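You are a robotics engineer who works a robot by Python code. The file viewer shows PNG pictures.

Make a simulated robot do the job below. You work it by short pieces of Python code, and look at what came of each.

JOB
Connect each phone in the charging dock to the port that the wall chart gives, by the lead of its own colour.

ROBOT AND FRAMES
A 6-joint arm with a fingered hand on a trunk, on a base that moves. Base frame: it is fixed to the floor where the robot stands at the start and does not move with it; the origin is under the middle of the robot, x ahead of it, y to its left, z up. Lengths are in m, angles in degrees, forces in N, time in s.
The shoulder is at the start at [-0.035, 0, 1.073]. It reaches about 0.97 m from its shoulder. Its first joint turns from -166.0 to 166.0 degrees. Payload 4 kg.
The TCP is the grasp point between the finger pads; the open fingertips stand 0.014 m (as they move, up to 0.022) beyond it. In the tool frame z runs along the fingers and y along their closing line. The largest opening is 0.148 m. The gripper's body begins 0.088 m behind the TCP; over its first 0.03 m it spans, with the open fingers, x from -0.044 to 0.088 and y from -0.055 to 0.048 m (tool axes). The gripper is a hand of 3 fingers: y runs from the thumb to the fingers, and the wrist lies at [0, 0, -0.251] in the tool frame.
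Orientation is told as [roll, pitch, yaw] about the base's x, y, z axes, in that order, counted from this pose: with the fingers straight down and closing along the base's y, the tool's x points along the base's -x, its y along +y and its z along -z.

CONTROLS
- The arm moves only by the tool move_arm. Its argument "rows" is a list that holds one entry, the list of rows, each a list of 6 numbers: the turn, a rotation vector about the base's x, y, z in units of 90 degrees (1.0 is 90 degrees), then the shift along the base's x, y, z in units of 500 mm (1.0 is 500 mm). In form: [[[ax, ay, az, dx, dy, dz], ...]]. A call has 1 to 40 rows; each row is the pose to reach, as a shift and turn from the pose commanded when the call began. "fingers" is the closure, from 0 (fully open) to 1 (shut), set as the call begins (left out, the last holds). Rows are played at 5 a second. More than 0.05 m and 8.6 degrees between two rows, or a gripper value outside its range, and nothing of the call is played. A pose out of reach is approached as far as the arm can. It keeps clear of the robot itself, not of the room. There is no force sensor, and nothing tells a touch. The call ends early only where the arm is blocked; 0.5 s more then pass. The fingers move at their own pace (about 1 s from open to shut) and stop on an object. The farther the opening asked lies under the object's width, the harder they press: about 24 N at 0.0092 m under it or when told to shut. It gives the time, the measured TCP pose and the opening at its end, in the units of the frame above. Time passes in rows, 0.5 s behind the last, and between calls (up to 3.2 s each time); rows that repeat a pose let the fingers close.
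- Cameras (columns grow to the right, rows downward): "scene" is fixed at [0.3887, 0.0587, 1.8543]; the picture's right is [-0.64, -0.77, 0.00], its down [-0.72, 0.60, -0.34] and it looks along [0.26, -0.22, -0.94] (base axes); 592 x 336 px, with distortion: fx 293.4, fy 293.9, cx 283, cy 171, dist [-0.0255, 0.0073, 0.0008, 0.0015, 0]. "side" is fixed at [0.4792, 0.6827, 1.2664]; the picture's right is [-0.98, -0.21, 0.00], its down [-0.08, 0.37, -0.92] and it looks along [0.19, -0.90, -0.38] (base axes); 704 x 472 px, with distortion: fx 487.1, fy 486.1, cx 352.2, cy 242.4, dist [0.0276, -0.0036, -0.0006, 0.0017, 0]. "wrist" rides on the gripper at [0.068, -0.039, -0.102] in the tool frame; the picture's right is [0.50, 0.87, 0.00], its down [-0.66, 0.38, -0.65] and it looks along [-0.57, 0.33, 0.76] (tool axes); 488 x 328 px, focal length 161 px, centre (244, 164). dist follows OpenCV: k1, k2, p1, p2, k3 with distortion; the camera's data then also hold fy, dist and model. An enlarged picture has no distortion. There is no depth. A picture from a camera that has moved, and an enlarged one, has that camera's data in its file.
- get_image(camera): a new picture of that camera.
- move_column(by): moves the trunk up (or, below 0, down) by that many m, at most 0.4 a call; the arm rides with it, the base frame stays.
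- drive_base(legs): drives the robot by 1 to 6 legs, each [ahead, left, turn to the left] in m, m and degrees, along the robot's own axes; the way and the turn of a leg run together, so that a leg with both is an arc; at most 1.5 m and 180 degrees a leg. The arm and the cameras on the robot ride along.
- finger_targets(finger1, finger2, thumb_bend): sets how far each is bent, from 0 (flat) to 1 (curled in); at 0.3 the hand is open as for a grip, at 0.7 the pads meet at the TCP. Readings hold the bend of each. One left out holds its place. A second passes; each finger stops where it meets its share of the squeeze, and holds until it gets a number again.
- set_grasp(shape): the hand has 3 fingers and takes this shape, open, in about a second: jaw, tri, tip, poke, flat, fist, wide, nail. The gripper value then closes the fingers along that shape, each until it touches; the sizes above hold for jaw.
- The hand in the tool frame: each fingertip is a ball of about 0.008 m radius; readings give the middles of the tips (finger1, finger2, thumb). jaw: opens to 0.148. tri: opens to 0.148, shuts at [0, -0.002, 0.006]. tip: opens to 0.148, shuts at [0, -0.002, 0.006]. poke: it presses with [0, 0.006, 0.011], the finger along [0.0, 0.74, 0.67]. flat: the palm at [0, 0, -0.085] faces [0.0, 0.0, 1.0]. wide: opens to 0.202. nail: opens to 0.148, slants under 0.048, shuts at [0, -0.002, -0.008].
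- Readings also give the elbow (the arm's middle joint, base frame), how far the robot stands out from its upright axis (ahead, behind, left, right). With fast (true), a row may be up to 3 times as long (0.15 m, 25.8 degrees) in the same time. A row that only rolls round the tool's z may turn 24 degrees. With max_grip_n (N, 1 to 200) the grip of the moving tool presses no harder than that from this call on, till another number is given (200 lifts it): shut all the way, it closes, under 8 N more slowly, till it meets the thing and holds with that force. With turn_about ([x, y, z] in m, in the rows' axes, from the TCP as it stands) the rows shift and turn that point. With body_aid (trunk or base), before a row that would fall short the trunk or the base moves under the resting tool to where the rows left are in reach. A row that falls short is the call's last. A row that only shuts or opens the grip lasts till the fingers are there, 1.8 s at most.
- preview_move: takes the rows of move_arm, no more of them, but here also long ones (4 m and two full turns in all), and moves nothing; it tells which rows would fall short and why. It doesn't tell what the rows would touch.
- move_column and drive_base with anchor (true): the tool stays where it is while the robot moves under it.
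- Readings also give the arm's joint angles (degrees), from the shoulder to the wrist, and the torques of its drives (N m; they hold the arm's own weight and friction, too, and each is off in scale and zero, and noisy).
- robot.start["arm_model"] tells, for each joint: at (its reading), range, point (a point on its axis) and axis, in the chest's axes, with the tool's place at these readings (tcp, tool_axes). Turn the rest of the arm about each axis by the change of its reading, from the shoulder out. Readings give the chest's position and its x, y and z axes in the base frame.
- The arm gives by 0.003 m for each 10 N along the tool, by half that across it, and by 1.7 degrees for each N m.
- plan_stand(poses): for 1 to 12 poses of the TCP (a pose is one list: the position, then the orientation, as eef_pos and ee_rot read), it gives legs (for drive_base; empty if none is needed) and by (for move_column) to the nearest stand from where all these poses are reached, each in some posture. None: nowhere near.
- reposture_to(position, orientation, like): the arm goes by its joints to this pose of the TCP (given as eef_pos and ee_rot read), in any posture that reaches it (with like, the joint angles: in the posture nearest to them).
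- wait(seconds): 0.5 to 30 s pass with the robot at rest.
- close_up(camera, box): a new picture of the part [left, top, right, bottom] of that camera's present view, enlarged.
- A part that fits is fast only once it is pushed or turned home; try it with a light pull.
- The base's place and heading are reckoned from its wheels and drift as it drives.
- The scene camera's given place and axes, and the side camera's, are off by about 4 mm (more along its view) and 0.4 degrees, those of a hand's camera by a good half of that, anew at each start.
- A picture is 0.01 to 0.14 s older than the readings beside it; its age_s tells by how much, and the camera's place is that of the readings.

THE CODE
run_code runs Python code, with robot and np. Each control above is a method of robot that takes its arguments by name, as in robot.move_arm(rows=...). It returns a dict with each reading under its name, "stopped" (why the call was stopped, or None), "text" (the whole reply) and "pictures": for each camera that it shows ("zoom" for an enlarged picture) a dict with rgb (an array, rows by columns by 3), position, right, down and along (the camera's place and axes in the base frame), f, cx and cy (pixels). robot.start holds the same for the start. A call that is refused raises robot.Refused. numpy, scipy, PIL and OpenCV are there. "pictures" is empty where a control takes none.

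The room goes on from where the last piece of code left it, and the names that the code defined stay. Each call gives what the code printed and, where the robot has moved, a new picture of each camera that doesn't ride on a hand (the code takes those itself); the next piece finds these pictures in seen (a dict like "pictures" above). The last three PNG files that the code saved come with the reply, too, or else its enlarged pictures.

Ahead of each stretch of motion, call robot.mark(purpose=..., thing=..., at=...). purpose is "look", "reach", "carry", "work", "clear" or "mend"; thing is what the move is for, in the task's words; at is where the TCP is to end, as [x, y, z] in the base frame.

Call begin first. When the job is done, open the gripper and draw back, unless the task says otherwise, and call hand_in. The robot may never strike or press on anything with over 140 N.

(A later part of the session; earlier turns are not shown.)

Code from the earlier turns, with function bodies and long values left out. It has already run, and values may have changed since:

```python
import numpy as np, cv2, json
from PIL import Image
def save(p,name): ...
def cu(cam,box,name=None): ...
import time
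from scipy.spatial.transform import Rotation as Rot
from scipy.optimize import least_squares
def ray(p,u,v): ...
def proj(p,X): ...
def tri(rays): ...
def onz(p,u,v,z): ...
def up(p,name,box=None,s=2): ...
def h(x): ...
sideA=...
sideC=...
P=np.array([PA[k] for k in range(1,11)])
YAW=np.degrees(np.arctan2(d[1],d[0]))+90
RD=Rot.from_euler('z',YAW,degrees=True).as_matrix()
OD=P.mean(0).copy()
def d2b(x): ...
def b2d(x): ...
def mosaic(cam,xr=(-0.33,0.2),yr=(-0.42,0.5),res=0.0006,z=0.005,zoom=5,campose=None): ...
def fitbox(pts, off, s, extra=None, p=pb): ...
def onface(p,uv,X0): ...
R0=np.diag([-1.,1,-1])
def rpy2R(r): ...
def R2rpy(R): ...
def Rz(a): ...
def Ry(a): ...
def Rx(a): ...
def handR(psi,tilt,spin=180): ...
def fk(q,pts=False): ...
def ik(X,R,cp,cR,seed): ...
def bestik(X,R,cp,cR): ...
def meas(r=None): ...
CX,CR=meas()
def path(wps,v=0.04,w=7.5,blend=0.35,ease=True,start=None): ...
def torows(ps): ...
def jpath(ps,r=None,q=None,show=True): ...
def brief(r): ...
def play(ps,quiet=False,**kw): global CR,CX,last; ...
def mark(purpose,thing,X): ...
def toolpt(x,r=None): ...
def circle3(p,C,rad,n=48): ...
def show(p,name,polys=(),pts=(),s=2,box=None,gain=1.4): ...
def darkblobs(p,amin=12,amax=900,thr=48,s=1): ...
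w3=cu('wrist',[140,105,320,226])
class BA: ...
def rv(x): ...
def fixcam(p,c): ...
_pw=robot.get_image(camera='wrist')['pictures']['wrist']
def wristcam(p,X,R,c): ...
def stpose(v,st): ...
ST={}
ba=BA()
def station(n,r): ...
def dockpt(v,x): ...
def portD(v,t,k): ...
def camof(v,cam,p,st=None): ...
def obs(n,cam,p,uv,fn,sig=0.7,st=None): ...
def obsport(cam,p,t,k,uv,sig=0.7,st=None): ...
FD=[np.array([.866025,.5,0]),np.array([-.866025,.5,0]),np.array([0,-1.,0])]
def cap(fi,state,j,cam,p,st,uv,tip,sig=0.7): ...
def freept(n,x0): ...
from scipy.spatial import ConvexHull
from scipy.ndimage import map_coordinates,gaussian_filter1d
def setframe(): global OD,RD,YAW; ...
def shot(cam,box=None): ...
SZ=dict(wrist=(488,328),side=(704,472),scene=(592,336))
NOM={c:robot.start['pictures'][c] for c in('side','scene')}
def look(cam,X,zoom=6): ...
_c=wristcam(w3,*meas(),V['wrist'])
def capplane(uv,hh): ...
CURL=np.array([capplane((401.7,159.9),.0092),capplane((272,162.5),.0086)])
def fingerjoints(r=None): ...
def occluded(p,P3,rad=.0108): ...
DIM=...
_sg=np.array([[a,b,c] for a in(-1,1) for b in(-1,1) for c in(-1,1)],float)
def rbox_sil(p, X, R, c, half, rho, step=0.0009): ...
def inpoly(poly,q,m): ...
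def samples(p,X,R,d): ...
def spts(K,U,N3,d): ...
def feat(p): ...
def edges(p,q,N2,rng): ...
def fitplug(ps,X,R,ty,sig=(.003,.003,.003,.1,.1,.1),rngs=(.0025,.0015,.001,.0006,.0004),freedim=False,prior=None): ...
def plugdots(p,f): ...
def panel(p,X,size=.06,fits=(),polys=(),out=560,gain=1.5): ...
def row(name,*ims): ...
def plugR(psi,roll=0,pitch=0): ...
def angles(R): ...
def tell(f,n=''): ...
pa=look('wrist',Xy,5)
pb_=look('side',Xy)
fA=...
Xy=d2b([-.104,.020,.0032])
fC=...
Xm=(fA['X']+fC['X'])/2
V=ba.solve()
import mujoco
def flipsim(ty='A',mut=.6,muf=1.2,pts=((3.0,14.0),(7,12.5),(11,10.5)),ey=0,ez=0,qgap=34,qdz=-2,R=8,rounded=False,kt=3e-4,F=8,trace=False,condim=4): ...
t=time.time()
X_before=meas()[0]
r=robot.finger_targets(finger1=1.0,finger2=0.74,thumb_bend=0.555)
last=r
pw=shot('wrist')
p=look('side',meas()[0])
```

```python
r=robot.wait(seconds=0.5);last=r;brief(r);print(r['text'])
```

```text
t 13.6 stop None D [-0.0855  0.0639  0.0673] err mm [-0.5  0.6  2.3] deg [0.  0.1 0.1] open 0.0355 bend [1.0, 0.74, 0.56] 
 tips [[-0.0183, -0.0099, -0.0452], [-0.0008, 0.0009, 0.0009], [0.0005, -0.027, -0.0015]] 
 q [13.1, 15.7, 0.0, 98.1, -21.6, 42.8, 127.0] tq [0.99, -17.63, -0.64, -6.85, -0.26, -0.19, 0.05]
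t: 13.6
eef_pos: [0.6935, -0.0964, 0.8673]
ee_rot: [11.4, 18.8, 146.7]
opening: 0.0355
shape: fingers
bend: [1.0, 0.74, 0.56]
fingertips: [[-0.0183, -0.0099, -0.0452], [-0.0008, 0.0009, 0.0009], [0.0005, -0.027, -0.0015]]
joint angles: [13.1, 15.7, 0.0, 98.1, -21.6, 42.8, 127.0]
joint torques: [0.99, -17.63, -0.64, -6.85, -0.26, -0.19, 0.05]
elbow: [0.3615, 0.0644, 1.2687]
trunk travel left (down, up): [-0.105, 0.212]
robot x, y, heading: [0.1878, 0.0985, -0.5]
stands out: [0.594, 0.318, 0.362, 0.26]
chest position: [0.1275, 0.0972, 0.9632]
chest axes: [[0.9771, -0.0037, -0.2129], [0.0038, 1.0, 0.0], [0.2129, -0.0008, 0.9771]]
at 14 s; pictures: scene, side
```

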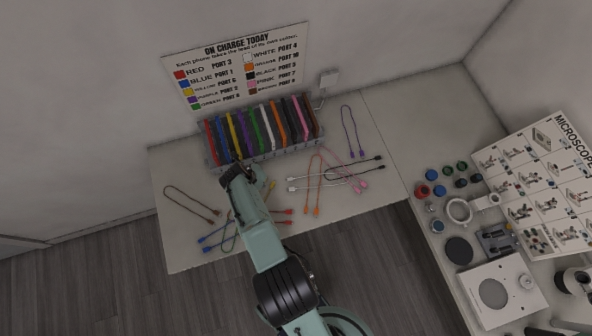

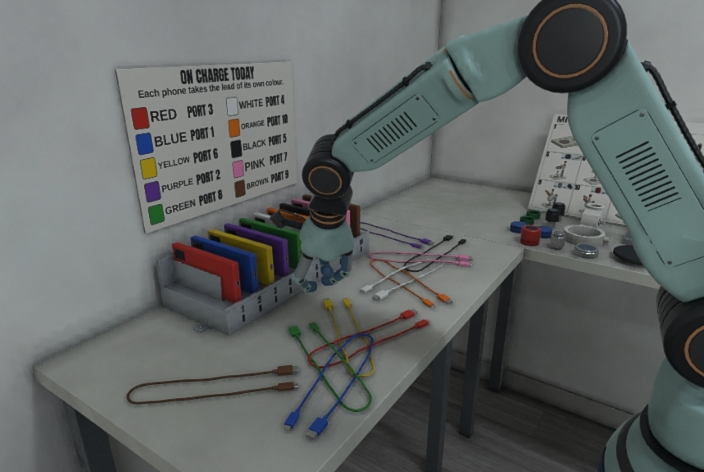

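```python
w4=shot('wrist',[110,100,330,248]);s4=look('side',meas()[0])
Bw=darkblobs(w4,thr=52,amax=3000);Bs=darkblobs(s4,thr=55)
print([(tuple(c.round(1).tolist()),int(a)) for c,a in Bw]);print([(tuple(c.round(1).tolist()),int(a)) for c,a in Bs])
def capj(p,fi,uv,hh):
    o,d=ray(p,*uv);X,R=meas(p['r']);o=R.T@(o-X);d=R.T@d;t=np.cross([0,0,1.],FD[fi]);s=(np.sign(o@t)*hh-o@t)/(d@t);P=o+s*d;return np.array([P@FD[fi],P[2]])*1000
near=lambda B,uv:min(B,key=lambda b:np.linalg.norm(b[0]-uv))[0]
f=lambda u,v:((np.array([u,v])/2-[110,100])*488/220)
print('thumb w',capj(w4,2,near(Bw,f(277,293)),.0093),capj(w4,2,near(Bw,f(374,256)),.0089))
print('f1 w',capj(w4,0,near(Bw,f(574,328)),.0092),capj(w4,0,near(Bw,f(468,356)),.0086))
print('thumb s',capj(s4,2,near(Bs,np.array([280,320])/1.3),.0093),capj(s4,2,near(Bs,np.array([324,377])/1.3),.0089))
print('f2 s',capj(s4,1,near(Bs,np.array([611,265])/1.3),.0092),capj(s4,1,near(Bs,np.array([528,323])/1.3),.0086))
show(w4,'a.png',s=2);show(s4,'b.png',s=2.5,box=(120,60,560,460),polys=[circle3(s4,toolpt(t),.008) for t in last['fingertips']])
```

```text
[((73.9, 5.0), 148), ((301.9, 34.2), 68), ((171.3, 63.1), 279), ((61.6, 102.2), 1488), ((173.0, 101.0), 22), ((304.7, 141.4), 788), ((392.3, 143.7), 542), ((275.7, 173.8), 284), ((370.8, 188.8), 351), ((140.5, 272.1), 15), ((159.3, 274.6), 31), ((150.4, 279.9), 48), ((171.6, 281.4), 21), ((214.2, 283.6), 14), ((227.9, 288.6), 13), ((370.8, 323.1), 168), ((346.1, 324.9), 47)]
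[((562.7, 13.2), 101), ((570.7, 12.6), 159), ((568.0, 53.8), 208), ((206.8, 71.1), 163), ((122.6, 113.3), 177), ((443.8, 126.1), 218), ((32.5, 159.3), 218), ((301.8, 162.4), 322), ((326.8, 166.4), 30), ((445.9, 175.7), 14), ((304.8, 208.2), 315), ((467.8, 203.2), 300), ((365.5, 225.7), 137), ((143.7, 251.9), 423), ((213.0, 246.6), 418), ((403.1, 246.9), 234), ((55.8, 301.8), 439), ((147.1, 301.3), 431), ((248.5, 290.5), 206), ((60.0, 352.4), 480), ((394.7, 410.6), 32)]
thumb w [ 58.8577 -42.4294] [ 44.618  -12.6495]
f1 w [ 31.0295 -39.2137] [ -1.531  -32.4095]
thumb s [ 59.8026 -43.1392] [ 46.1392 -14.0242]
f2 s [ 39.3615 -38.9748] [ 20.4056 -11.1321]
at 14 s; pictures: a.png, b.png
```

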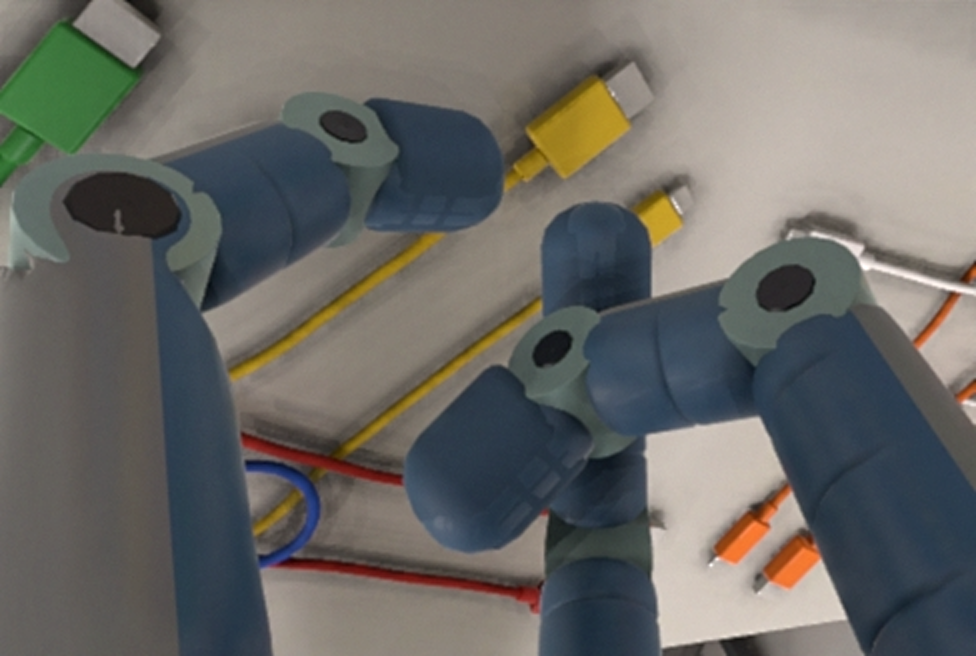

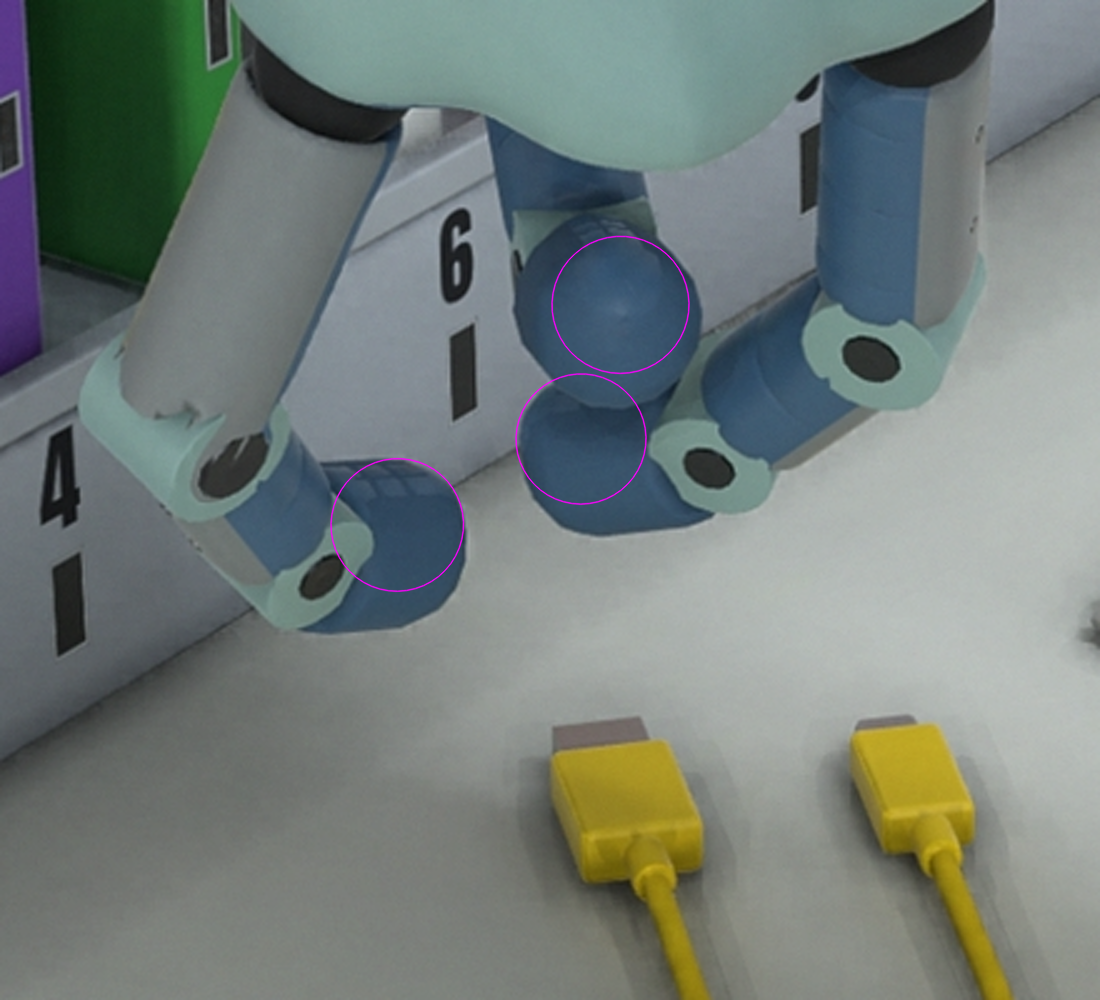

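```python
CX,CR=CX.copy(),CR.copy()
Xt=d2b([-.082,.052,.045]);Rt=handR(-42,27,218)
mark('reach','large plug of the yellow lead',Xt)
ps=path([(Xt,Rt)],v=.008,w=2);r=play(ps,fingers=0.75)
r=robot.finger_targets(finger1=1.0);last=r;brief(r)
r=robot.finger_targets(thumb_bend=0.685);last=r;brief(r)
r=robot.wait(seconds=1);last=r;brief(r)
```

```text
t 15.7 stop None D [-0.0811  0.0532  0.048 ] err mm [0.9 1.2 3. ] deg [-0.1 -0.   0.1] open 0.0377 bend [0.63, 0.63, 0.59] 
 tips [[0.0181, 0.0114, 0.0055], [-0.0193, 0.0117, 0.004], [0.0007, -0.0272, 0.0054]] 
 q [12.5, 16.4, 0.0, 102.5, -32.2, 36.4, 128.3] tq [0.97, -18.11, -0.71, -6.73, -0.17, -0.15, -0.03]
t 17.0 stop None D [-0.0811  0.0532  0.048 ] err mm [0.9 1.2 3. ] deg [-0.1 -0.  -0. ] open 0.0258 bend [0.91, 0.6, 0.61] 
 tips [[-0.0172, -0.01, -0.0267], [-0.0222, 0.0129, 0.0063], [0.0005, -0.0263, 0.006]] 
 q [12.5, 16.4, 0.0, 102.5, -32.2, 36.4, 128.3] tq [0.58, -17.99, -0.33, -6.72, -0.32, -0.13, 0.03]
t 17.9 stop None D [-0.0811  0.0532  0.048 ] err mm [0.9 1.2 3. ] deg [-0.1 -0.  -0. ] open 0.0331 bend [1.0, 0.6, 0.69] 
 tips [[-0.0175, -0.0096, -0.0452], [-0.0222, 0.0129, 0.0063], [0.0001, -0.0043, -0.0003]] 
 q [12.5, 16.4, 0.0, 102.5, -32.2, 36.4, 128.3] tq [0.93, -17.97, -0.93, -6.43, -0.27, -0.1, 0.05]
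t 18.9 stop None D [-0.0811  0.0532  0.048 ] err mm [0.9 1.2 3. ] deg [-0.1 -0.  -0. ] open 0.0327 bend [1.0, 0.6, 0.69] 
 tips [[-0.0175, -0.0096, -0.0452], [-0.0222, 0.0129, 0.0063], [0.0001, -0.0043, -0.0003]] 
 q [12.5, 16.4, 0.0, 102.5, -32.2, 36.4, 128.3] tq [0.7, -17.91, -0.67, -6.62, -0.24, -0.14, 0.03]
at 19 s; pictures: scene, side
```

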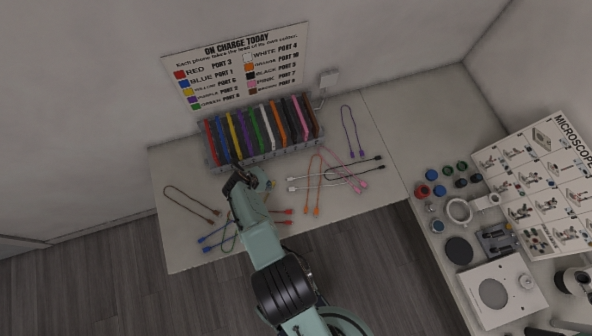

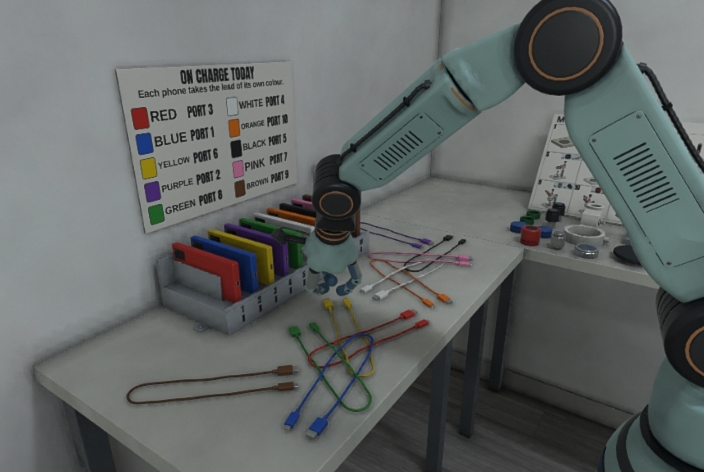

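```python
r=robot.finger_targets(finger1=0.88,thumb_bend=0.685);last=r;brief(r)
pw=shot('wrist');up(pw,'a.png',s=2)
```

```text
t 20.2 stop None D [-0.0811  0.0532  0.048 ] err mm [0.9 1.2 3. ] deg [-0.1 -0.  -0. ] open 0.0118 bend [0.88, 0.6, 0.69] 
 tips [[-0.0152, -0.0077, -0.024], [-0.0222, 0.0129, 0.0063], [0.0001, -0.0043, -0.0003]] 
 q [12.5, 16.4, 0.0, 102.5, -32.2, 36.4, 128.3] tq [0.89, -18.05, -0.46, -6.83, -0.26, -0.07, 0.0]
at 20 s; pictures: scene, side, a.png
```

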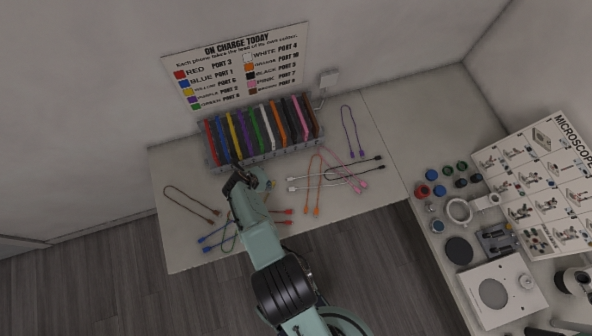

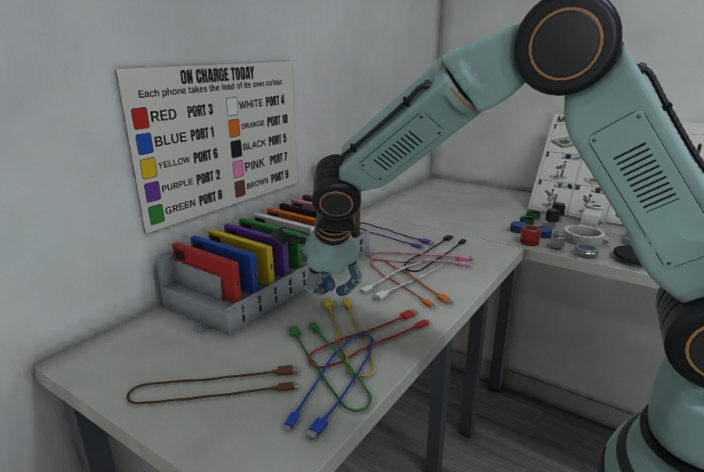

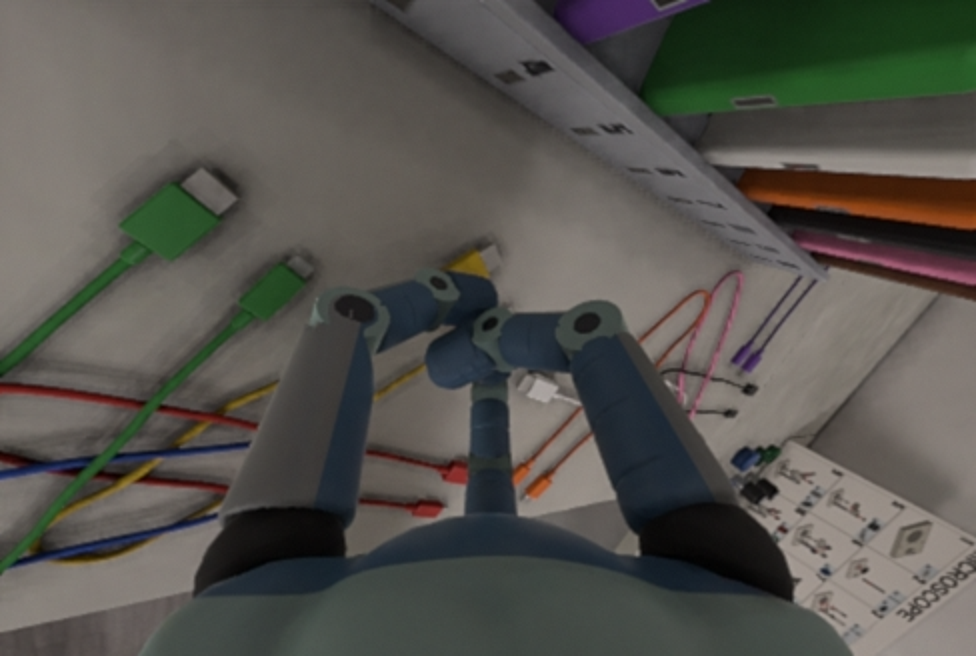

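```python
Xt=d2b([-.082,.052,.035]);Rt=handR(-42,31,216)
mark('reach','large plug of the yellow lead',Xt)
ps=path([(Xt,Rt)],v=.005,w=2);r=play(ps,fingers=0.912)
r=robot.finger_targets(finger1=1.0,finger2=0.6);last=r;brief(r)
r=robot.wait(seconds=2);last=r;brief(r)
pw=shot('wrist');up(pw,'a.png',s=2)
```

```text
t 21.3 stop None D [-0.0805  0.0522  0.0366] err mm [1.5 0.2 1.6] deg [ 0.2 -0.1  0.1] open 0.013 bend [0.67, 0.67, 0.67] 
 tips [[0.012, 0.0068, 0.0061], [-0.0129, 0.0071, 0.0056], [-0.0004, -0.0151, 0.0059]] 
 q [11.1, 16.7, 0.0, 105.6, -42.5, 33.5, 141.1] tq [1.31, -18.16, -0.37, -6.27, -0.32, -0.1, 0.03]
t 22.6 stop None D [-0.0813  0.0522  0.0344] err mm [ 0.7  0.2 -0.6] deg [ 0.1 -0.1  0.1] open 0.0204 bend [0.9, 0.6, 0.67] 
 tips [[-0.0168, -0.0098, -0.0241], [-0.0233, 0.0128, 0.0049], [0.0, -0.0138, 0.0054]] 
 q [11.1, 16.8, 0.0, 105.7, -42.7, 33.5, 141.2] tq [0.76, -17.96, -0.49, -6.34, -0.25, -0.05, 0.02]
t 24.6 stop None D [-0.0813  0.0522  0.0345] err mm [ 0.7  0.2 -0.5] deg [ 0.1 -0.1  0.1] open 0.0399 bend [1.0, 0.6, 0.34] 
 tips [[-0.0178, -0.0098, -0.0452], [-0.0233, 0.0128, 0.0049], [-0.0006, -0.0152, 0.0065]] 
 q [11.1, 16.8, 0.0, 105.6, -42.7, 33.5, 141.2] tq [1.1, -17.71, -0.38, -6.61, -0.31, -0.09, 0.02]
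at 25 s; pictures: scene, side, a.png
```

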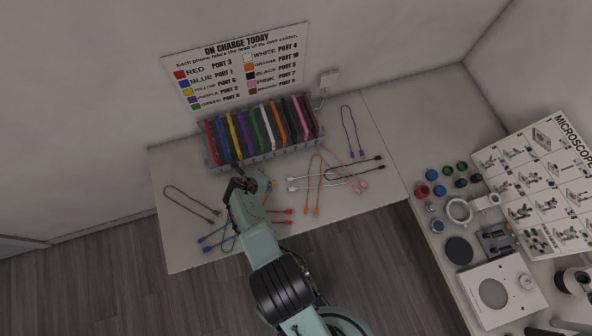

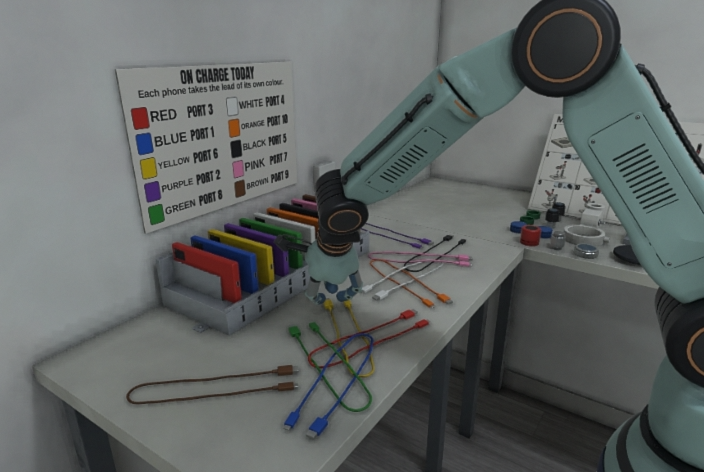

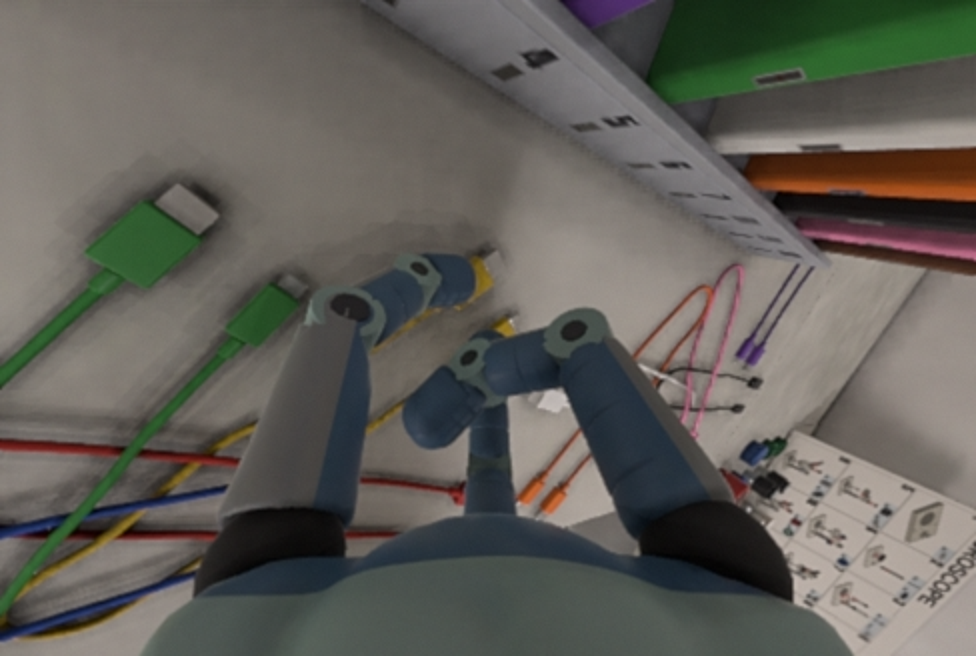

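```python
w4=shot('wrist',[110,100,330,248]);s4=look('side',meas()[0]-[0,0,.01])
Bw=darkblobs(w4,thr=52,amax=3000);Bs=darkblobs(s4,thr=55)
print('thumb w',capj(w4,2,near(Bw,f(348,306)),.0093),capj(w4,2,near(Bw,f(420,268)),.0089))
print([(tuple(c.round(1).tolist()),int(a)) for c,a in Bs])
CURL=np.array([[.031,-.0392],[-.0015,-.0324]])
pa=look('wrist',fA['X'])
fA2=fitplug([pa,s4],fA['X'],fA['R'],'A',sig=(.003,.003,.003,.01,.01,.05));tell(fA2);tell(fA)
show(s4,'b.png',s=2.5,box=(140,60,580,400),polys=[circle3(s4,toolpt(t),.008) for t in last['fingertips']])
row('a.png',panel(pa,fA2['X'],.06,[fA2]),panel(s4,fA2['X'],.06,[fA2]))
```

```text
thumb w [ 38.1641 -46.7965] [30.856  -7.6716]
[((110.4, 12.2), 175), ((212.6, 13.8), 348), ((20.4, 57.7), 207), ((212.8, 104.0), 346), ((131.6, 150.3), 395), ((216.3, 152.2), 358), ((355.8, 160.9), 670), ((2.6, 162.9), 41), ((43.6, 200.4), 425), ((134.9, 200.2), 413), ((528.3, 198.3), 240), ((47.7, 251.1), 472), ((479.1, 241.6), 186), ((382.9, 312.0), 89), ((373.1, 344.9), 22), ((377.1, 355.8), 13), ((380.3, 364.7), 22), ((383.6, 373.8), 21), ((538.6, 447.3), 29), ((556.7, 471.5), 127), ((189.7, 472.4), 18)]
 pos mm [-79.1  47.3   4.5] head,pitch,roll [-39.5  -0.4   0.2] sd [0.1  0.1  0.16 0.54 0.39 0.34] inl 0.40/116
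 pos mm [-78.8  45.9   4.1] head,pitch,roll [-42.1  -0.2  -0.1] sd [0.27 0.1  0.21 0.53 0.47 0.29] inl 0.66/154
at 25 s; pictures: b.png, a.png
```

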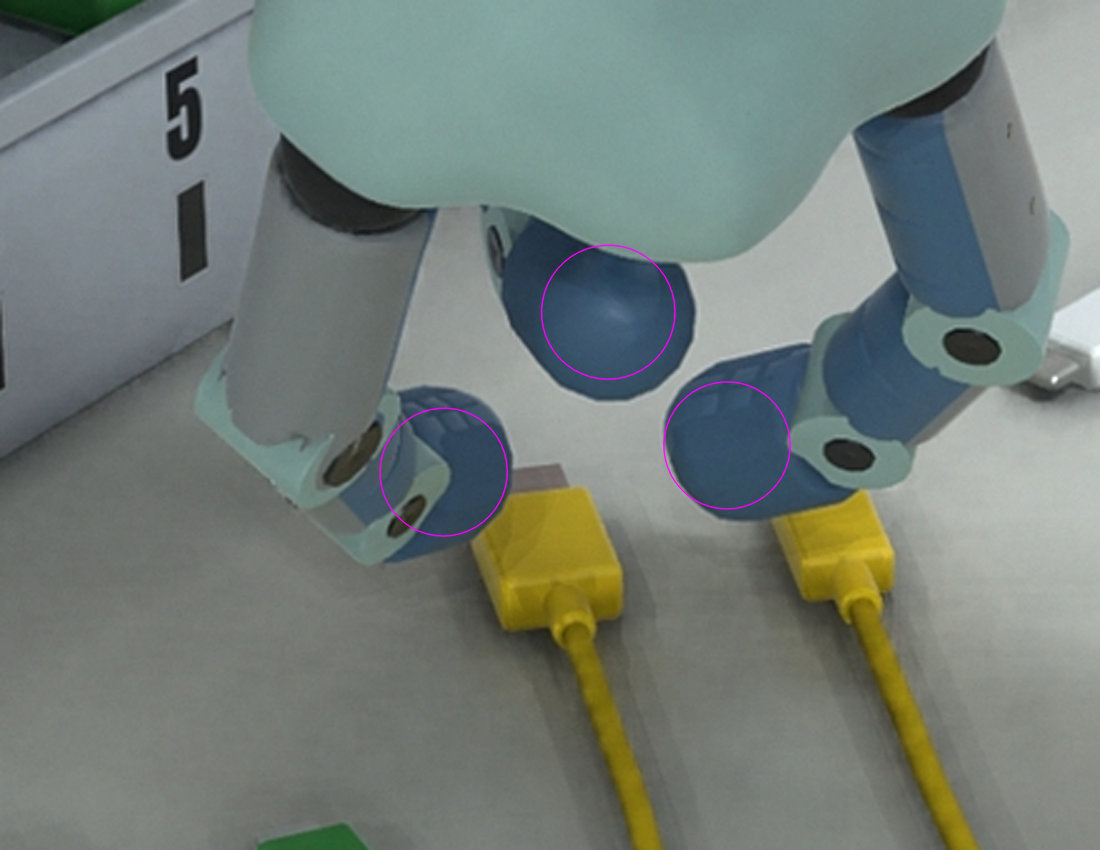

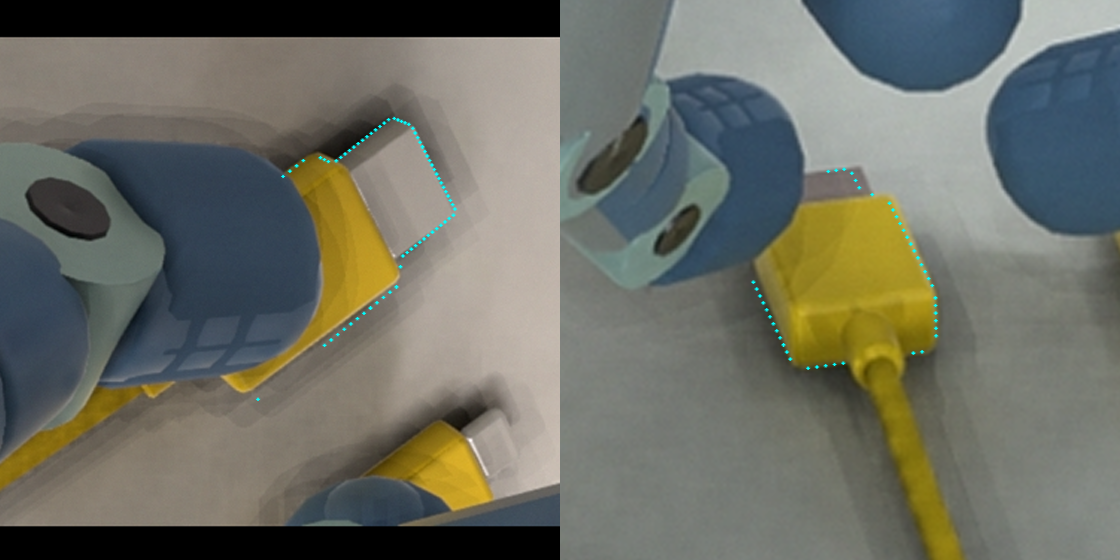

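```python
PSZ=dict(A=(.0057,.0137),C=(.0050,.0110))
def portX(t,k): return d2b(portD(V,t,k))
def portrect(t,k,shrink=0.):
    w,hh=np.array(PSZ[t])/2-shrink;return portX(t,k)+np.array([[0,w,hh],[0,-w,hh],[0,-w,-hh],[0,w,-hh],[0,w,hh]])@RD.T
def portfit(p,t,k,rng=.003):
    # 2D shift of the port's outline in picture p; returns centre pixel, score
    lab=feat(p);H,W=lab.shape[:2];px=p['f']/np.linalg.norm(p['position']-portX(t,k));Q=[];N=[]
    for sh in ([0.0001] if t=='A' else [0,.0008]):
        R3=portrect(t,k,sh);c=proj(p,R3)
        for i in range(4):
            e=c[i+1]-c[i];m=max(4,int(np.linalg.norm(e)/1.5));s=np.linspace(.1,.9,m)
            ok=~occluded(p,R3[i]+np.outer(s,R3[i+1]-R3[i]))
            Q.append((c[i]+np.outer(s,e))[ok]);N.append(np.tile(np.array([e[1],-e[0]])/np.linalg.norm(e),(ok.sum(),1)))
    Q=np.vstack(Q);N=np.vstack(N)
    if len(Q)<12 or Q.min()<2 or (Q.max(0)>[W-3,H-3]).any(): return None
    gx=np.gradient(lab,axis=1);gy=np.gradient(lab,axis=0)
    def sc(S):
        G=Q[None]+S[:,None];g=np.stack([map_coordinates(gx[...,c],[G[...,1],G[...,0]],order=1,mode='nearest')*N[:,0]+map_coordinates(gy[...,c],[G[...,1],G[...,0]],order=1,mode='nearest')*N[:,1] for c in range(3)],-1)
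        return np.sqrt(np.linalg.norm(g,axis=-1)).mean(1)
    n=int(rng*px)+1;a=np.arange(-n,n+1.);S=np.stack(np.meshgrid(a,a),-1).reshape(-1,2);s0_=sc(S);b=S[s0_.argmax()]
    a=np.arange(-1.5,1.51,.125);S=b+np.stack(np.meshgrid(a,a),-1).reshape(-1,2);s1=sc(S);b=S[s1.argmax()]
    return proj(p,portX(t,k))[0]+b,s1.max()/np.median(s0_),b
station('3',last);ba.par['st_3'][2][:]=[1e-3]*3+[2e-3]*3
ims=[]
for t,k in [('A',4),('A',5),('A',6),('C',5),('C',6)]:
    p=look('wrist',portX(t,k));o=portfit(p,t,k,.004);print(t,k,o)
    if o:
        im=show(p,None,polys=[proj(p,portrect(t,k))+o[2],proj(p,portrect(t,k))],s=1);ims.append(im)
        obsport('wrist',p,t,k,o[0],1.,'3')
Image.fromarray(np.vstack([np.hstack(ims[:3]),np.hstack((ims+ims)[3:6])])).save('a.png')
for k in range(1,11):
    for t in 'AC':
        p=sideA[k][0] if t=='A' else sideC[k][0];p=fixcam(p,V['side']);p['r']=robot.start;o=portfit(p,t,k,.001)
        if o: print(t,k,o[2],round(o[1],1),end='; ')
```

```text
A 4 (array([227.2466, 164.3228]), np.float64(4.170594273388162), array([-13.875,   3.   ]))
A 5 (array([228.0167, 165.1332]), np.float64(3.6445140980759487), array([-14.75 ,   0.125]))
A 6 (array([228.9255, 160.4794]), np.float64(3.4420871877449932), array([-12.5 ,  -1.75]))
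C 5 (array([207.8379, 167.7488]), np.float64(2.8955095432198665), array([-31.5,   4. ]))
C 6 (array([213.8496, 165.0639]), np.float64(2.7063834978116383), array([-25.5  ,   0.125]))
A 1 [-0.375 -0.25 ] 2.6; C 1 [0.    0.125] 1.4; A 2 [-0.375 -0.25 ] 2.5; C 2 [0. 0.] 1.4; A 3 [-0.5  -0.25] 2.5; C 3 [-0.125  0.   ] 1.5; A 4 [-0.375 -0.25 ] 1.8; C 4 [-0.125  0.375] 1.5; A 5 [-0.375 -0.375] 1.7; C 5 [-0.25   0.375] 1.3; A 6 [-0.375 -0.375] 1.7; C 6 [0.    0.125] 1.4; A 7 [-0.5    0.125] 1.7; C 7 [-0.375  0.25 ] 1.3; A 8 [-0.375 -0.125] 1.7; C 8 [-1.375  0.625] 1.2; A 9 [-0.375 -0.125] 1.7; C 9 [ 0.    -0.125] 1.3; A 10 [-0.25  -0.375] 1.7; C 10 [-0.375 -0.125] 1.1;
at 25 s; pictures: a.png
```

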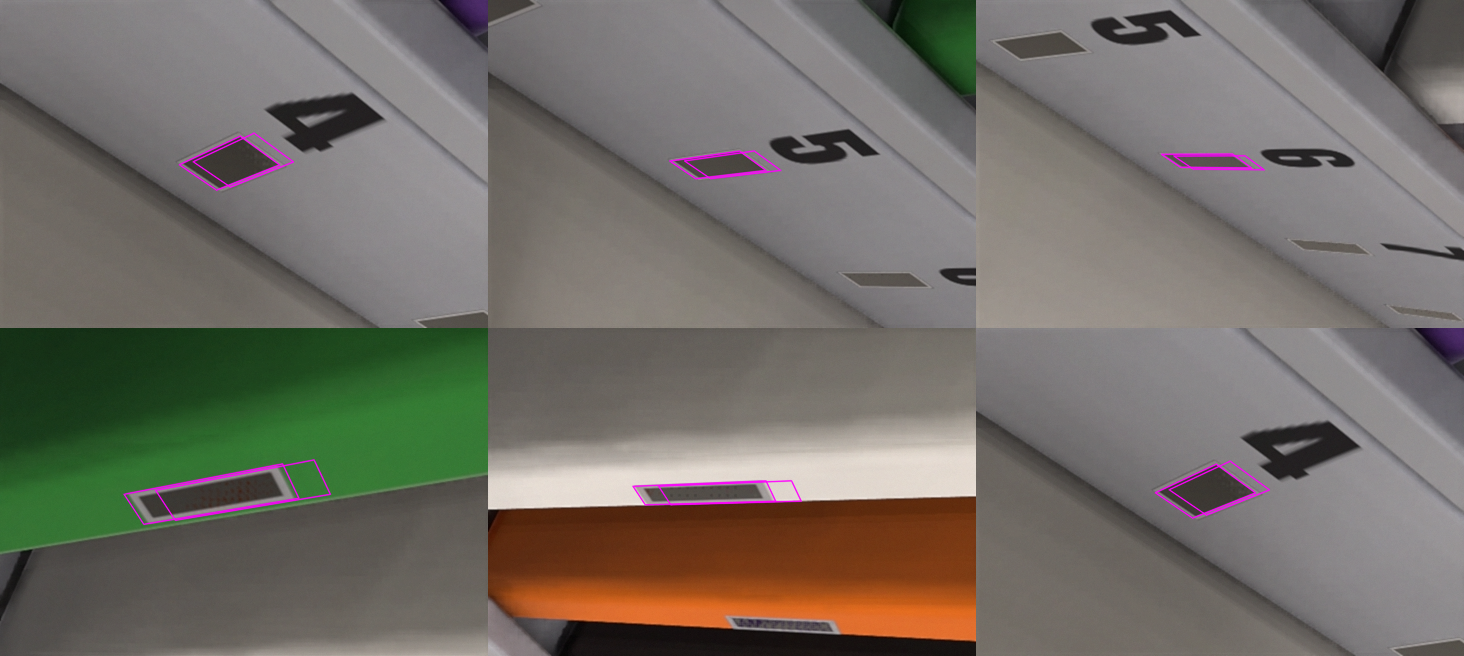

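```python
fw=fitplug([pa],fA['X'],fA['R'],'A',sig=(.003,.003,.003,.005,.005,.02));tell(fw)
L,W,T,lm,wm,tm=DIM['A'][:6]
for n,sg in (('y1',1),('y2',-1)):
    uv=proj(pa,fw['X']+fw['R']@[L/2+lm,sg*wm/2,tm/2])[0];obs(n+'w3','wrist',pa,uv,(lambda n:lambda v:v[n])(n),1.2,'3')
def rawcam(p): q=dict(p);q.update(p['raw']);return q
s4r=rawcam(s4)
for a in [(1,3,0,'side',s4r,'3',(528.3,198.3),(.0262,.0057)),(1,3,1,'side',s4r,'3',(479.1,241.6),(.0262,.0057)),(2,3,1,'side',s4r,'3',(302.5,266.2),(.0150,.0063),1.),(2,3,1,'wrist',w4,'3',near(Bw,f(420,268)),(.0150,.0063))]: cap(*a)
ba.obs.append(('cf3',lambda v:(v['cf3']-v['cf1']-np.array([.0017,-.0005,.0024,-.0006]))/6e-4))
V=ba.solve();setframe()
for k in ['side','wrist','dock','dim','Lf','Lt','cf3','ct3','st_0','st_1','st_2','st_3']: print(k,V[k],'+-',ba.sd[k])
```

```text
pos mm [-78.8  46.6   2.3] head,pitch,roll [-42.1  -0.2  -0. ] sd [0.25 0.39 0.64 0.28 0.28 0.36] inl 0.83/69
cost 29.1 big: []
side [-0.0063 -0.0046 -0.0005 -0.005  -0.0055  0.0004] +- [0.0013 0.0012 0.0012 0.0009 0.0009 0.0019]
wrist [ 0.0018 -0.0006  0.0009 -0.0039 -0.0006 -0.0005] +- [0.0003 0.0004 0.0009 0.0016 0.0021 0.0019]
dock [ 0.7487 -0.1879  0.7994 -0.3883] +- [0.0005 0.0006 0.0009 0.0022]
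dim [0.042  0.018  0.0845 0.006 ] +- [0.0001 0.0003 0.0003 0.0001]
Lf [0.0338 0.0213 0.0093 0.0087] +- [0.0002 0.0007 0.0003 0.0003]
Lt [0.0332 0.0211 0.0093 0.0086] +- [0.0005 0.0009 0.0004 0.0003]
cf3 [ 0.0541 -0.0402  0.0423 -0.0085] +- [0.0003 0.001  0.0003 0.001 ]
ct3 [ 0.035  -0.0399  0.0312 -0.0069] +- [0.0298 0.0036 0.0004 0.0012]
st_0 [ 0.0002  0.      0.0001  0.     -0.0006 -0.0001] +- [0.0003 0.0003 0.0003 0.0008 0.0008 0.0008]
st_1 [ 0.     -0.0001  0.0001 -0.     -0.0001  0.    ] +- [0.0002 0.0003 0.0003 0.0008 0.0008 0.0008]
st_2 [-0.0003  0.0001 -0.0005 -0.      0.0001  0.0005] +- [0.0002 0.0003 0.0003 0.0008 0.0008 0.0008]
st_3 [-0.0001 -0.0003  0.0019 -0.0003  0.0003 -0.0011] +- [0.0003 0.0003 0.0003 0.0015 0.0014 0.0014]
at 25 s; pictures: none, as the robot has not moved
```

```python
RDo=Rz(-22.32744137982303);ODo=P.mean(0).copy();ODo[2]=.795
c0=np.array([.0006,.0003,.0020])
X1=np.array([-.088,.055,.07])@RDo.T+ODo;R1=RDo@Rz(-43)@Ry(-22)@Rz(-150)@R0
CX=CX+c0
ST['0']=(ST['0'][0]+c0,ST['0'][1]);ST['1']=ST['2']=(X1+c0,R1);ST['3']=(CX.copy(),CR.copy())
for n in '0123': ba.par['st_'+n][2][:]=[6e-4]*3+[3e-3]*3
ba.obs.append(('same12',lambda v:(v['st_1']-v['st_2'])/np.array([1.5e-4]*3+[5e-4]*3)))
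V=ba.solve();setframe()
for k in ['side','wrist','dock','dim','Lf','Lt','ct3','st_0','st_1','st_2','st_3']: print(k,V[k],'+-',ba.sd[k])
def reading(r=None): r=r or last;return np.array(r['eef_pos']),rpy2R(r['ee_rot'])
DEL=V['st_3'].copy()
def meas(r=None):
    r=r or last
    return r['est'] if 'est' in r else reading(r)
def setest(r): r['est']=(CX+DEL[:3],rv(DEL[3:])@CR)
setest(last)
def brief(r):
    X,R=reading(r)
    print('t',r['t'],r['stopped'] or '','D',(b2d(meas(r)[0])*1000).round(1),'read-cmd',((X-CX)@RD*1000).round(1),np.degrees(Rot.from_matrix(R@CR.T).as_rotvec()@RD).round(1),'bend',r['bend'],'tips',(np.array(r['fingertips'])[1:]*1000).round(1).tolist(),'\n  q',r['joint angles'],'tq',r['joint torques'])
def play(ps,quiet=False,**kw):
    global CX,CR,last
    ps=[(X-DEL[:3],rv(DEL[3:]).T@R) for X,R in ps]
    while ps:
        part,ps=ps[:40],ps[40:]
        r=robot.move_arm(rows=torows(part),**kw);last=r
        if r['stopped']:
            print('STOPPED',r['text']);CX,CR=reading(r);setest(r);return r
        CX,CR=part[-1][0].copy(),part[-1][1].copy();setest(r)
    if not quiet: brief(r)
    return r
_path0=path
def path(wps,**kw):
    kw.setdefault('start',meas());return _path0(wps,**kw)
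def fing(quiet=False,**kw):
    global last
    r=robot.finger_targets(**kw);last=r;setest(r)
    if not quiet: brief(r)
    return r
def fingerjoints(r=None):
    r=r or last;out=[]
    for i,t in enumerate(np.array(r['fingertips'])):
        rr=t@FD[i]
        if t[2]<-0.012: J=CURL
        else: J=np.array([[np.interp(rr,[0,.0234,.0823],a) for a in ([.038,.052,.0666],[-.038,-.0401,-.0469])],[np.interp(rr,[0,.0234,.0823],a) for a in ([.018,.0394,.078],[-.006,-.0088,-.015])]])
        out.append(np.array([FD[i]*.037+[0,0,-.086]]+[FD[i]*j[0]+[0,0,j[1]] for j in J]+[t]))
    return out
pa=look('wrist',fA['X']);s4=look('side',fA['X']+[0,0,.02])
fA=fitplug([pa,s4],fA['X'],fA['R'],'A',sig=(.003,.003,.003,.01,.01,.05));tell(fA)
row('a.png',panel(pa,fA['X'],.06,[fA]),panel(s4,fA['X'],.06,[fA]))
```

```text
cost 27.5 big: []
side [-0.0038 -0.0017  0.0015 -0.0042 -0.0046 -0.0033] +- [0.0018 0.0015 0.0014 0.001  0.0014 0.0025]
wrist [ 0.002  -0.0009  0.0005 -0.005  -0.003   0.0014] +- [0.0003 0.0004 0.0009 0.0021 0.0023 0.0019]
dock [ 0.7481 -0.1871  0.7997 -0.3924] +- [0.0006 0.0007 0.0009 0.0027]
dim [0.042  0.018  0.0846 0.006 ] +- [0.0001 0.0003 0.0003 0.0001]
Lf [0.034  0.0211 0.0089 0.0083] +- [0.0002 0.0008 0.0003 0.0003]
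Lt [0.033  0.0218 0.0092 0.0087] +- [0.0005 0.001  0.0004 0.0003]
ct3 [ 0.035  -0.0404  0.0315 -0.0076] +- [0.0298 0.0034 0.0004 0.0012]
st_0 [ 0.0001  0.     -0.0004 -0.0003 -0.0016 -0.0002] +- [0.0005 0.0006 0.0006 0.003  0.0018 0.003 ]
st_1 [ 0.     -0.      0.0004  0.0001  0.0036  0.0005] +- [0.0003 0.0004 0.0004 0.0017 0.0019 0.0018]
st_2 [-0.0001  0.      0.0003  0.0001  0.0036  0.0006] +- [0.0003 0.0004 0.0004 0.0017 0.0019 0.0017]
st_3 [-0.0001 -0.     -0.0005  0.0002 -0.0025 -0.0004] +- [0.0004 0.0004 0.0004 0.002  0.002  0.002 ]
 pos mm [-78.8  45.9   4. ] head,pitch,roll [-42.1  -0.1  -0.1] sd [0.07 0.07 0.13 0.51 0.35 0.25] inl 0.77/117
at 25 s; pictures: a.png
```

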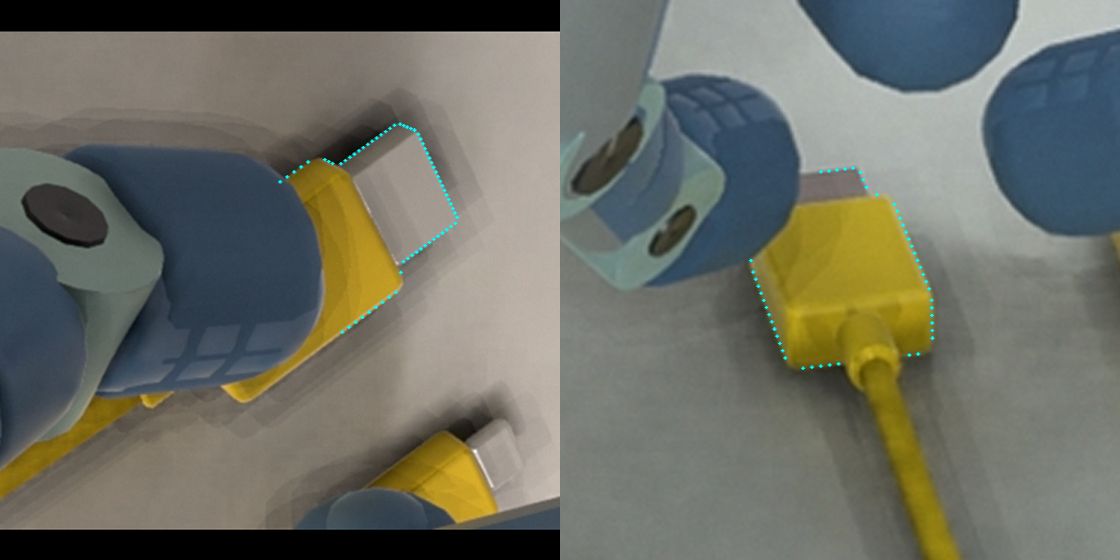

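```python
PT=np.array([-.0003,-.0148,.0060])
def QT(r): return FD[1]*r+[0,0,.0058]
def relR(spin,tilt,roll): return Rx(-roll)@Ry(-tilt)@Rz(spin)@R0   # hand in the flat plug's frame; roll>0 leans the wrist to the left
def flipsim(ty='A',mut=.6,muf=1.2,pts=((2,14.5),(7,13),(11,11)),ey=0,ez=0,spin=216,tilt=31,roll=0,rq=.0262,R=8,rounded=False,kt=3e-4,F=15,condim=4,ax=-2):
    W,T=(15.8,7.9) if ty=='A' else (12,6.5)
    if rounded:
        vs=[(a*.0115,b*(W/2-1.2+1.2*np.cos(t))/1e3,c*(T/2-1.2+1.2*np.sin(t))/1e3) for a,b,c in _sg for t in np.linspace(0,np.pi/2,4)]
        asset='<asset><mesh name="m" vertex="%s"/></asset>'%' '.join('%f %f %f'%v for v in vs);g='type="mesh" mesh="m"'
    else: asset='';g=f'type="box" size=".0115 {W/2e3} {T/2e3}"'
    def fin(n): return f'''<body name="{n}" gravcomp="1"><joint name="{n}x" type="slide" axis="1 0 0" damping="15"/><joint name="{n}y" type="slide" axis="0 1 0" damping="15"/><joint name="{n}z" type="slide" axis="0 0 1" damping="15"/><geom type="sphere" size="{R/1e3}" mass=".05" friction="{muf} .004 .0001" condim="{condim}" contype="2" conaffinity="1" priority="1" solref=".004 1" solimp=".95 .99 .001"/></body>'''
    xml=f'''<mujoco><option timestep=".001" cone="elliptic" impratio="10" integrator="implicitfast"/>{asset}<worldbody><geom type="plane" size="1 1 1" friction="{mut} .001 .0001" solref=".004 1" solimp=".95 .99 .001"/>
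    <body name="p" pos="0 0 {T/2e3}"><freejoint/><geom {g} mass=".008" friction="{mut} .001 .0001" solref=".004 1" solimp=".95 .99 .001"/></body>{fin('P')}{fin('Q')}</worldbody>
    <actuator>{''.join(f'<position joint="{n}{a}" kp="2000"/>' for n in 'PQ' for a in 'xyz')}</actuator></mujoco>'''
    m=mujoco.MjModel.from_xml_string(xml);d=mujoco.MjData(m);H=relR(spin,tilt,roll)
    way=np.array([(pts[0][0],pts[0][1]+5)]+list(pts))+[W/2+ey,ez]
    def tg(y,z,r): Pp=np.array([ax,y,z])/1e3;return np.r_[Pp,Pp+H@(QT(r)-PT)]
    d.qpos[7:]=d.ctrl[:]=tg(*way[0],rq);out=[]
    def rl(): M=d.xmat[1].reshape(3,3);return -np.degrees(np.arctan2(M[2,1],M[2,2]))
    def step(): 
        d.xfrc_applied[1,3]=kt*np.radians(rl());M=d.xmat[1].reshape(3,3);d.xfrc_applied[1,5]=-2e-3*np.arctan2(M[1,0],M[0,0]);mujoco.mj_step(m,d)
    for a,b in zip(way[:-1],way[1:]):
        for s in np.linspace(0,1,300): d.ctrl[:]=tg(*(a+(b-a)*s),rq);step()
        out.append(round(rl()))
    r_=rq
    for i in range(700):
        if d.actuator_force[4]<F and r_>0: r_-=5e-5
        d.ctrl[:]=tg(*way[-1],r_);step()
    M=d.xmat[1].reshape(3,3);ln=d.qpos[7:10]-d.qpos[10:13];gap=np.linalg.norm(ln);lp=M.T@ln/gap;mid=M.T@((d.qpos[7:10]+d.qpos[10:13])/2-d.qpos[:3])*1e3
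    ang=Rot.from_matrix(M).as_euler('ZYX',degrees=True)
    return out,ang.round().tolist(),'gap %.1f skew(yaw,roll) %.0f %.0f mid %s'%(gap*1e3,np.degrees(np.arcsin(lp[0])),np.degrees(np.arcsin(lp[1])),mid.round(1))
for spin,roll in ((210,0),(216,0),(222,0),(226,0),(216,4),(222,4)):
    print(spin,roll,'Q-P',(relR(spin,31,roll)@(QT(.0262)-PT)*1e3).round(1))
    for pts in (((2,14.5),(7,13),(11,11)),((2,14.5),(7,13),(11,11),(14,10))):
        print('   ',flipsim(spin=spin,roll=roll,pts=pts))
```

```text
210 0 Q-P [ -4.8 -35.4  -2.6]
    ([0, 38, 66], [25.0, 1.0, -106.0], 'gap 23.2 skew(yaw,roll) 9 -2 mid [-1.8 -3.  -0. ]')
    ([0, 38, 66, 82], [24.0, 2.0, -105.0], 'gap 23.2 skew(yaw,roll) 9 -4 mid [-1.6 -2.1 -0. ]')
216 0 Q-P [ -1.6 -35.7  -0.7]
    ([0, 38, 66], [30.0, 2.0, -108.0], 'gap 23.1 skew(yaw,roll) 9 -2 mid [-0.9 -3.7 -0. ]')
    ([0, 38, 66, 82], [30.0, 3.0, -108.0], 'gap 23.1 skew(yaw,roll) 8 -4 mid [-0.6 -2.7 -0. ]')
222 0 Q-P [  1.6 -35.7   1.2]
    ([0, 38, 66], [35.0, 3.0, -111.0], 'gap 23.1 skew(yaw,roll) 8 -1 mid [ 0.2 -4.4 -0. ]')
    ([0, 38, 66, 82], [35.0, 4.0, -111.0], 'gap 23.1 skew(yaw,roll) 8 -3 mid [ 0.4 -3.3  0. ]')
226 0 Q-P [  3.8 -35.5   2.5]
    ([0, 38, 66], [38.0, 4.0, -113.0], 'gap 23.0 skew(yaw,roll) 7 -1 mid [ 0.9 -4.8  0. ]')
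    ([0, 38, 66, 82], [38.0, 4.0, -113.0], 'gap 23.0 skew(yaw,roll) 7 -3 mid [ 1.1 -3.7  0. ]')
216 4 Q-P [ -1.6 -35.7   1.8]
    ([0, 38, 66], [30.0, 3.0, -112.0], 'gap 23.1 skew(yaw,roll) 9 -1 mid [-0.9 -4.6  0. ]')
    ([0, 38, 66, 82], [29.0, 4.0, -112.0], 'gap 23.1 skew(yaw,roll) 8 -3 mid [-0.6 -3.5  0. ]')
222 4 Q-P [  1.6 -35.5   3.7]
    ([0, 38, 66], [34.0, 3.0, -116.0], 'gap 23.0 skew(yaw,roll) 7 -1 mid [ 0.2 -5.2  0. ]')
    ([0, 38, 66, 82], [34.0, 3.0, -115.0], 'gap 23.0 skew(yaw,roll) 7 -3 mid [ 0.4 -4.1  0. ]')
at 25 s; pictures: none, as the robot has not moved
```

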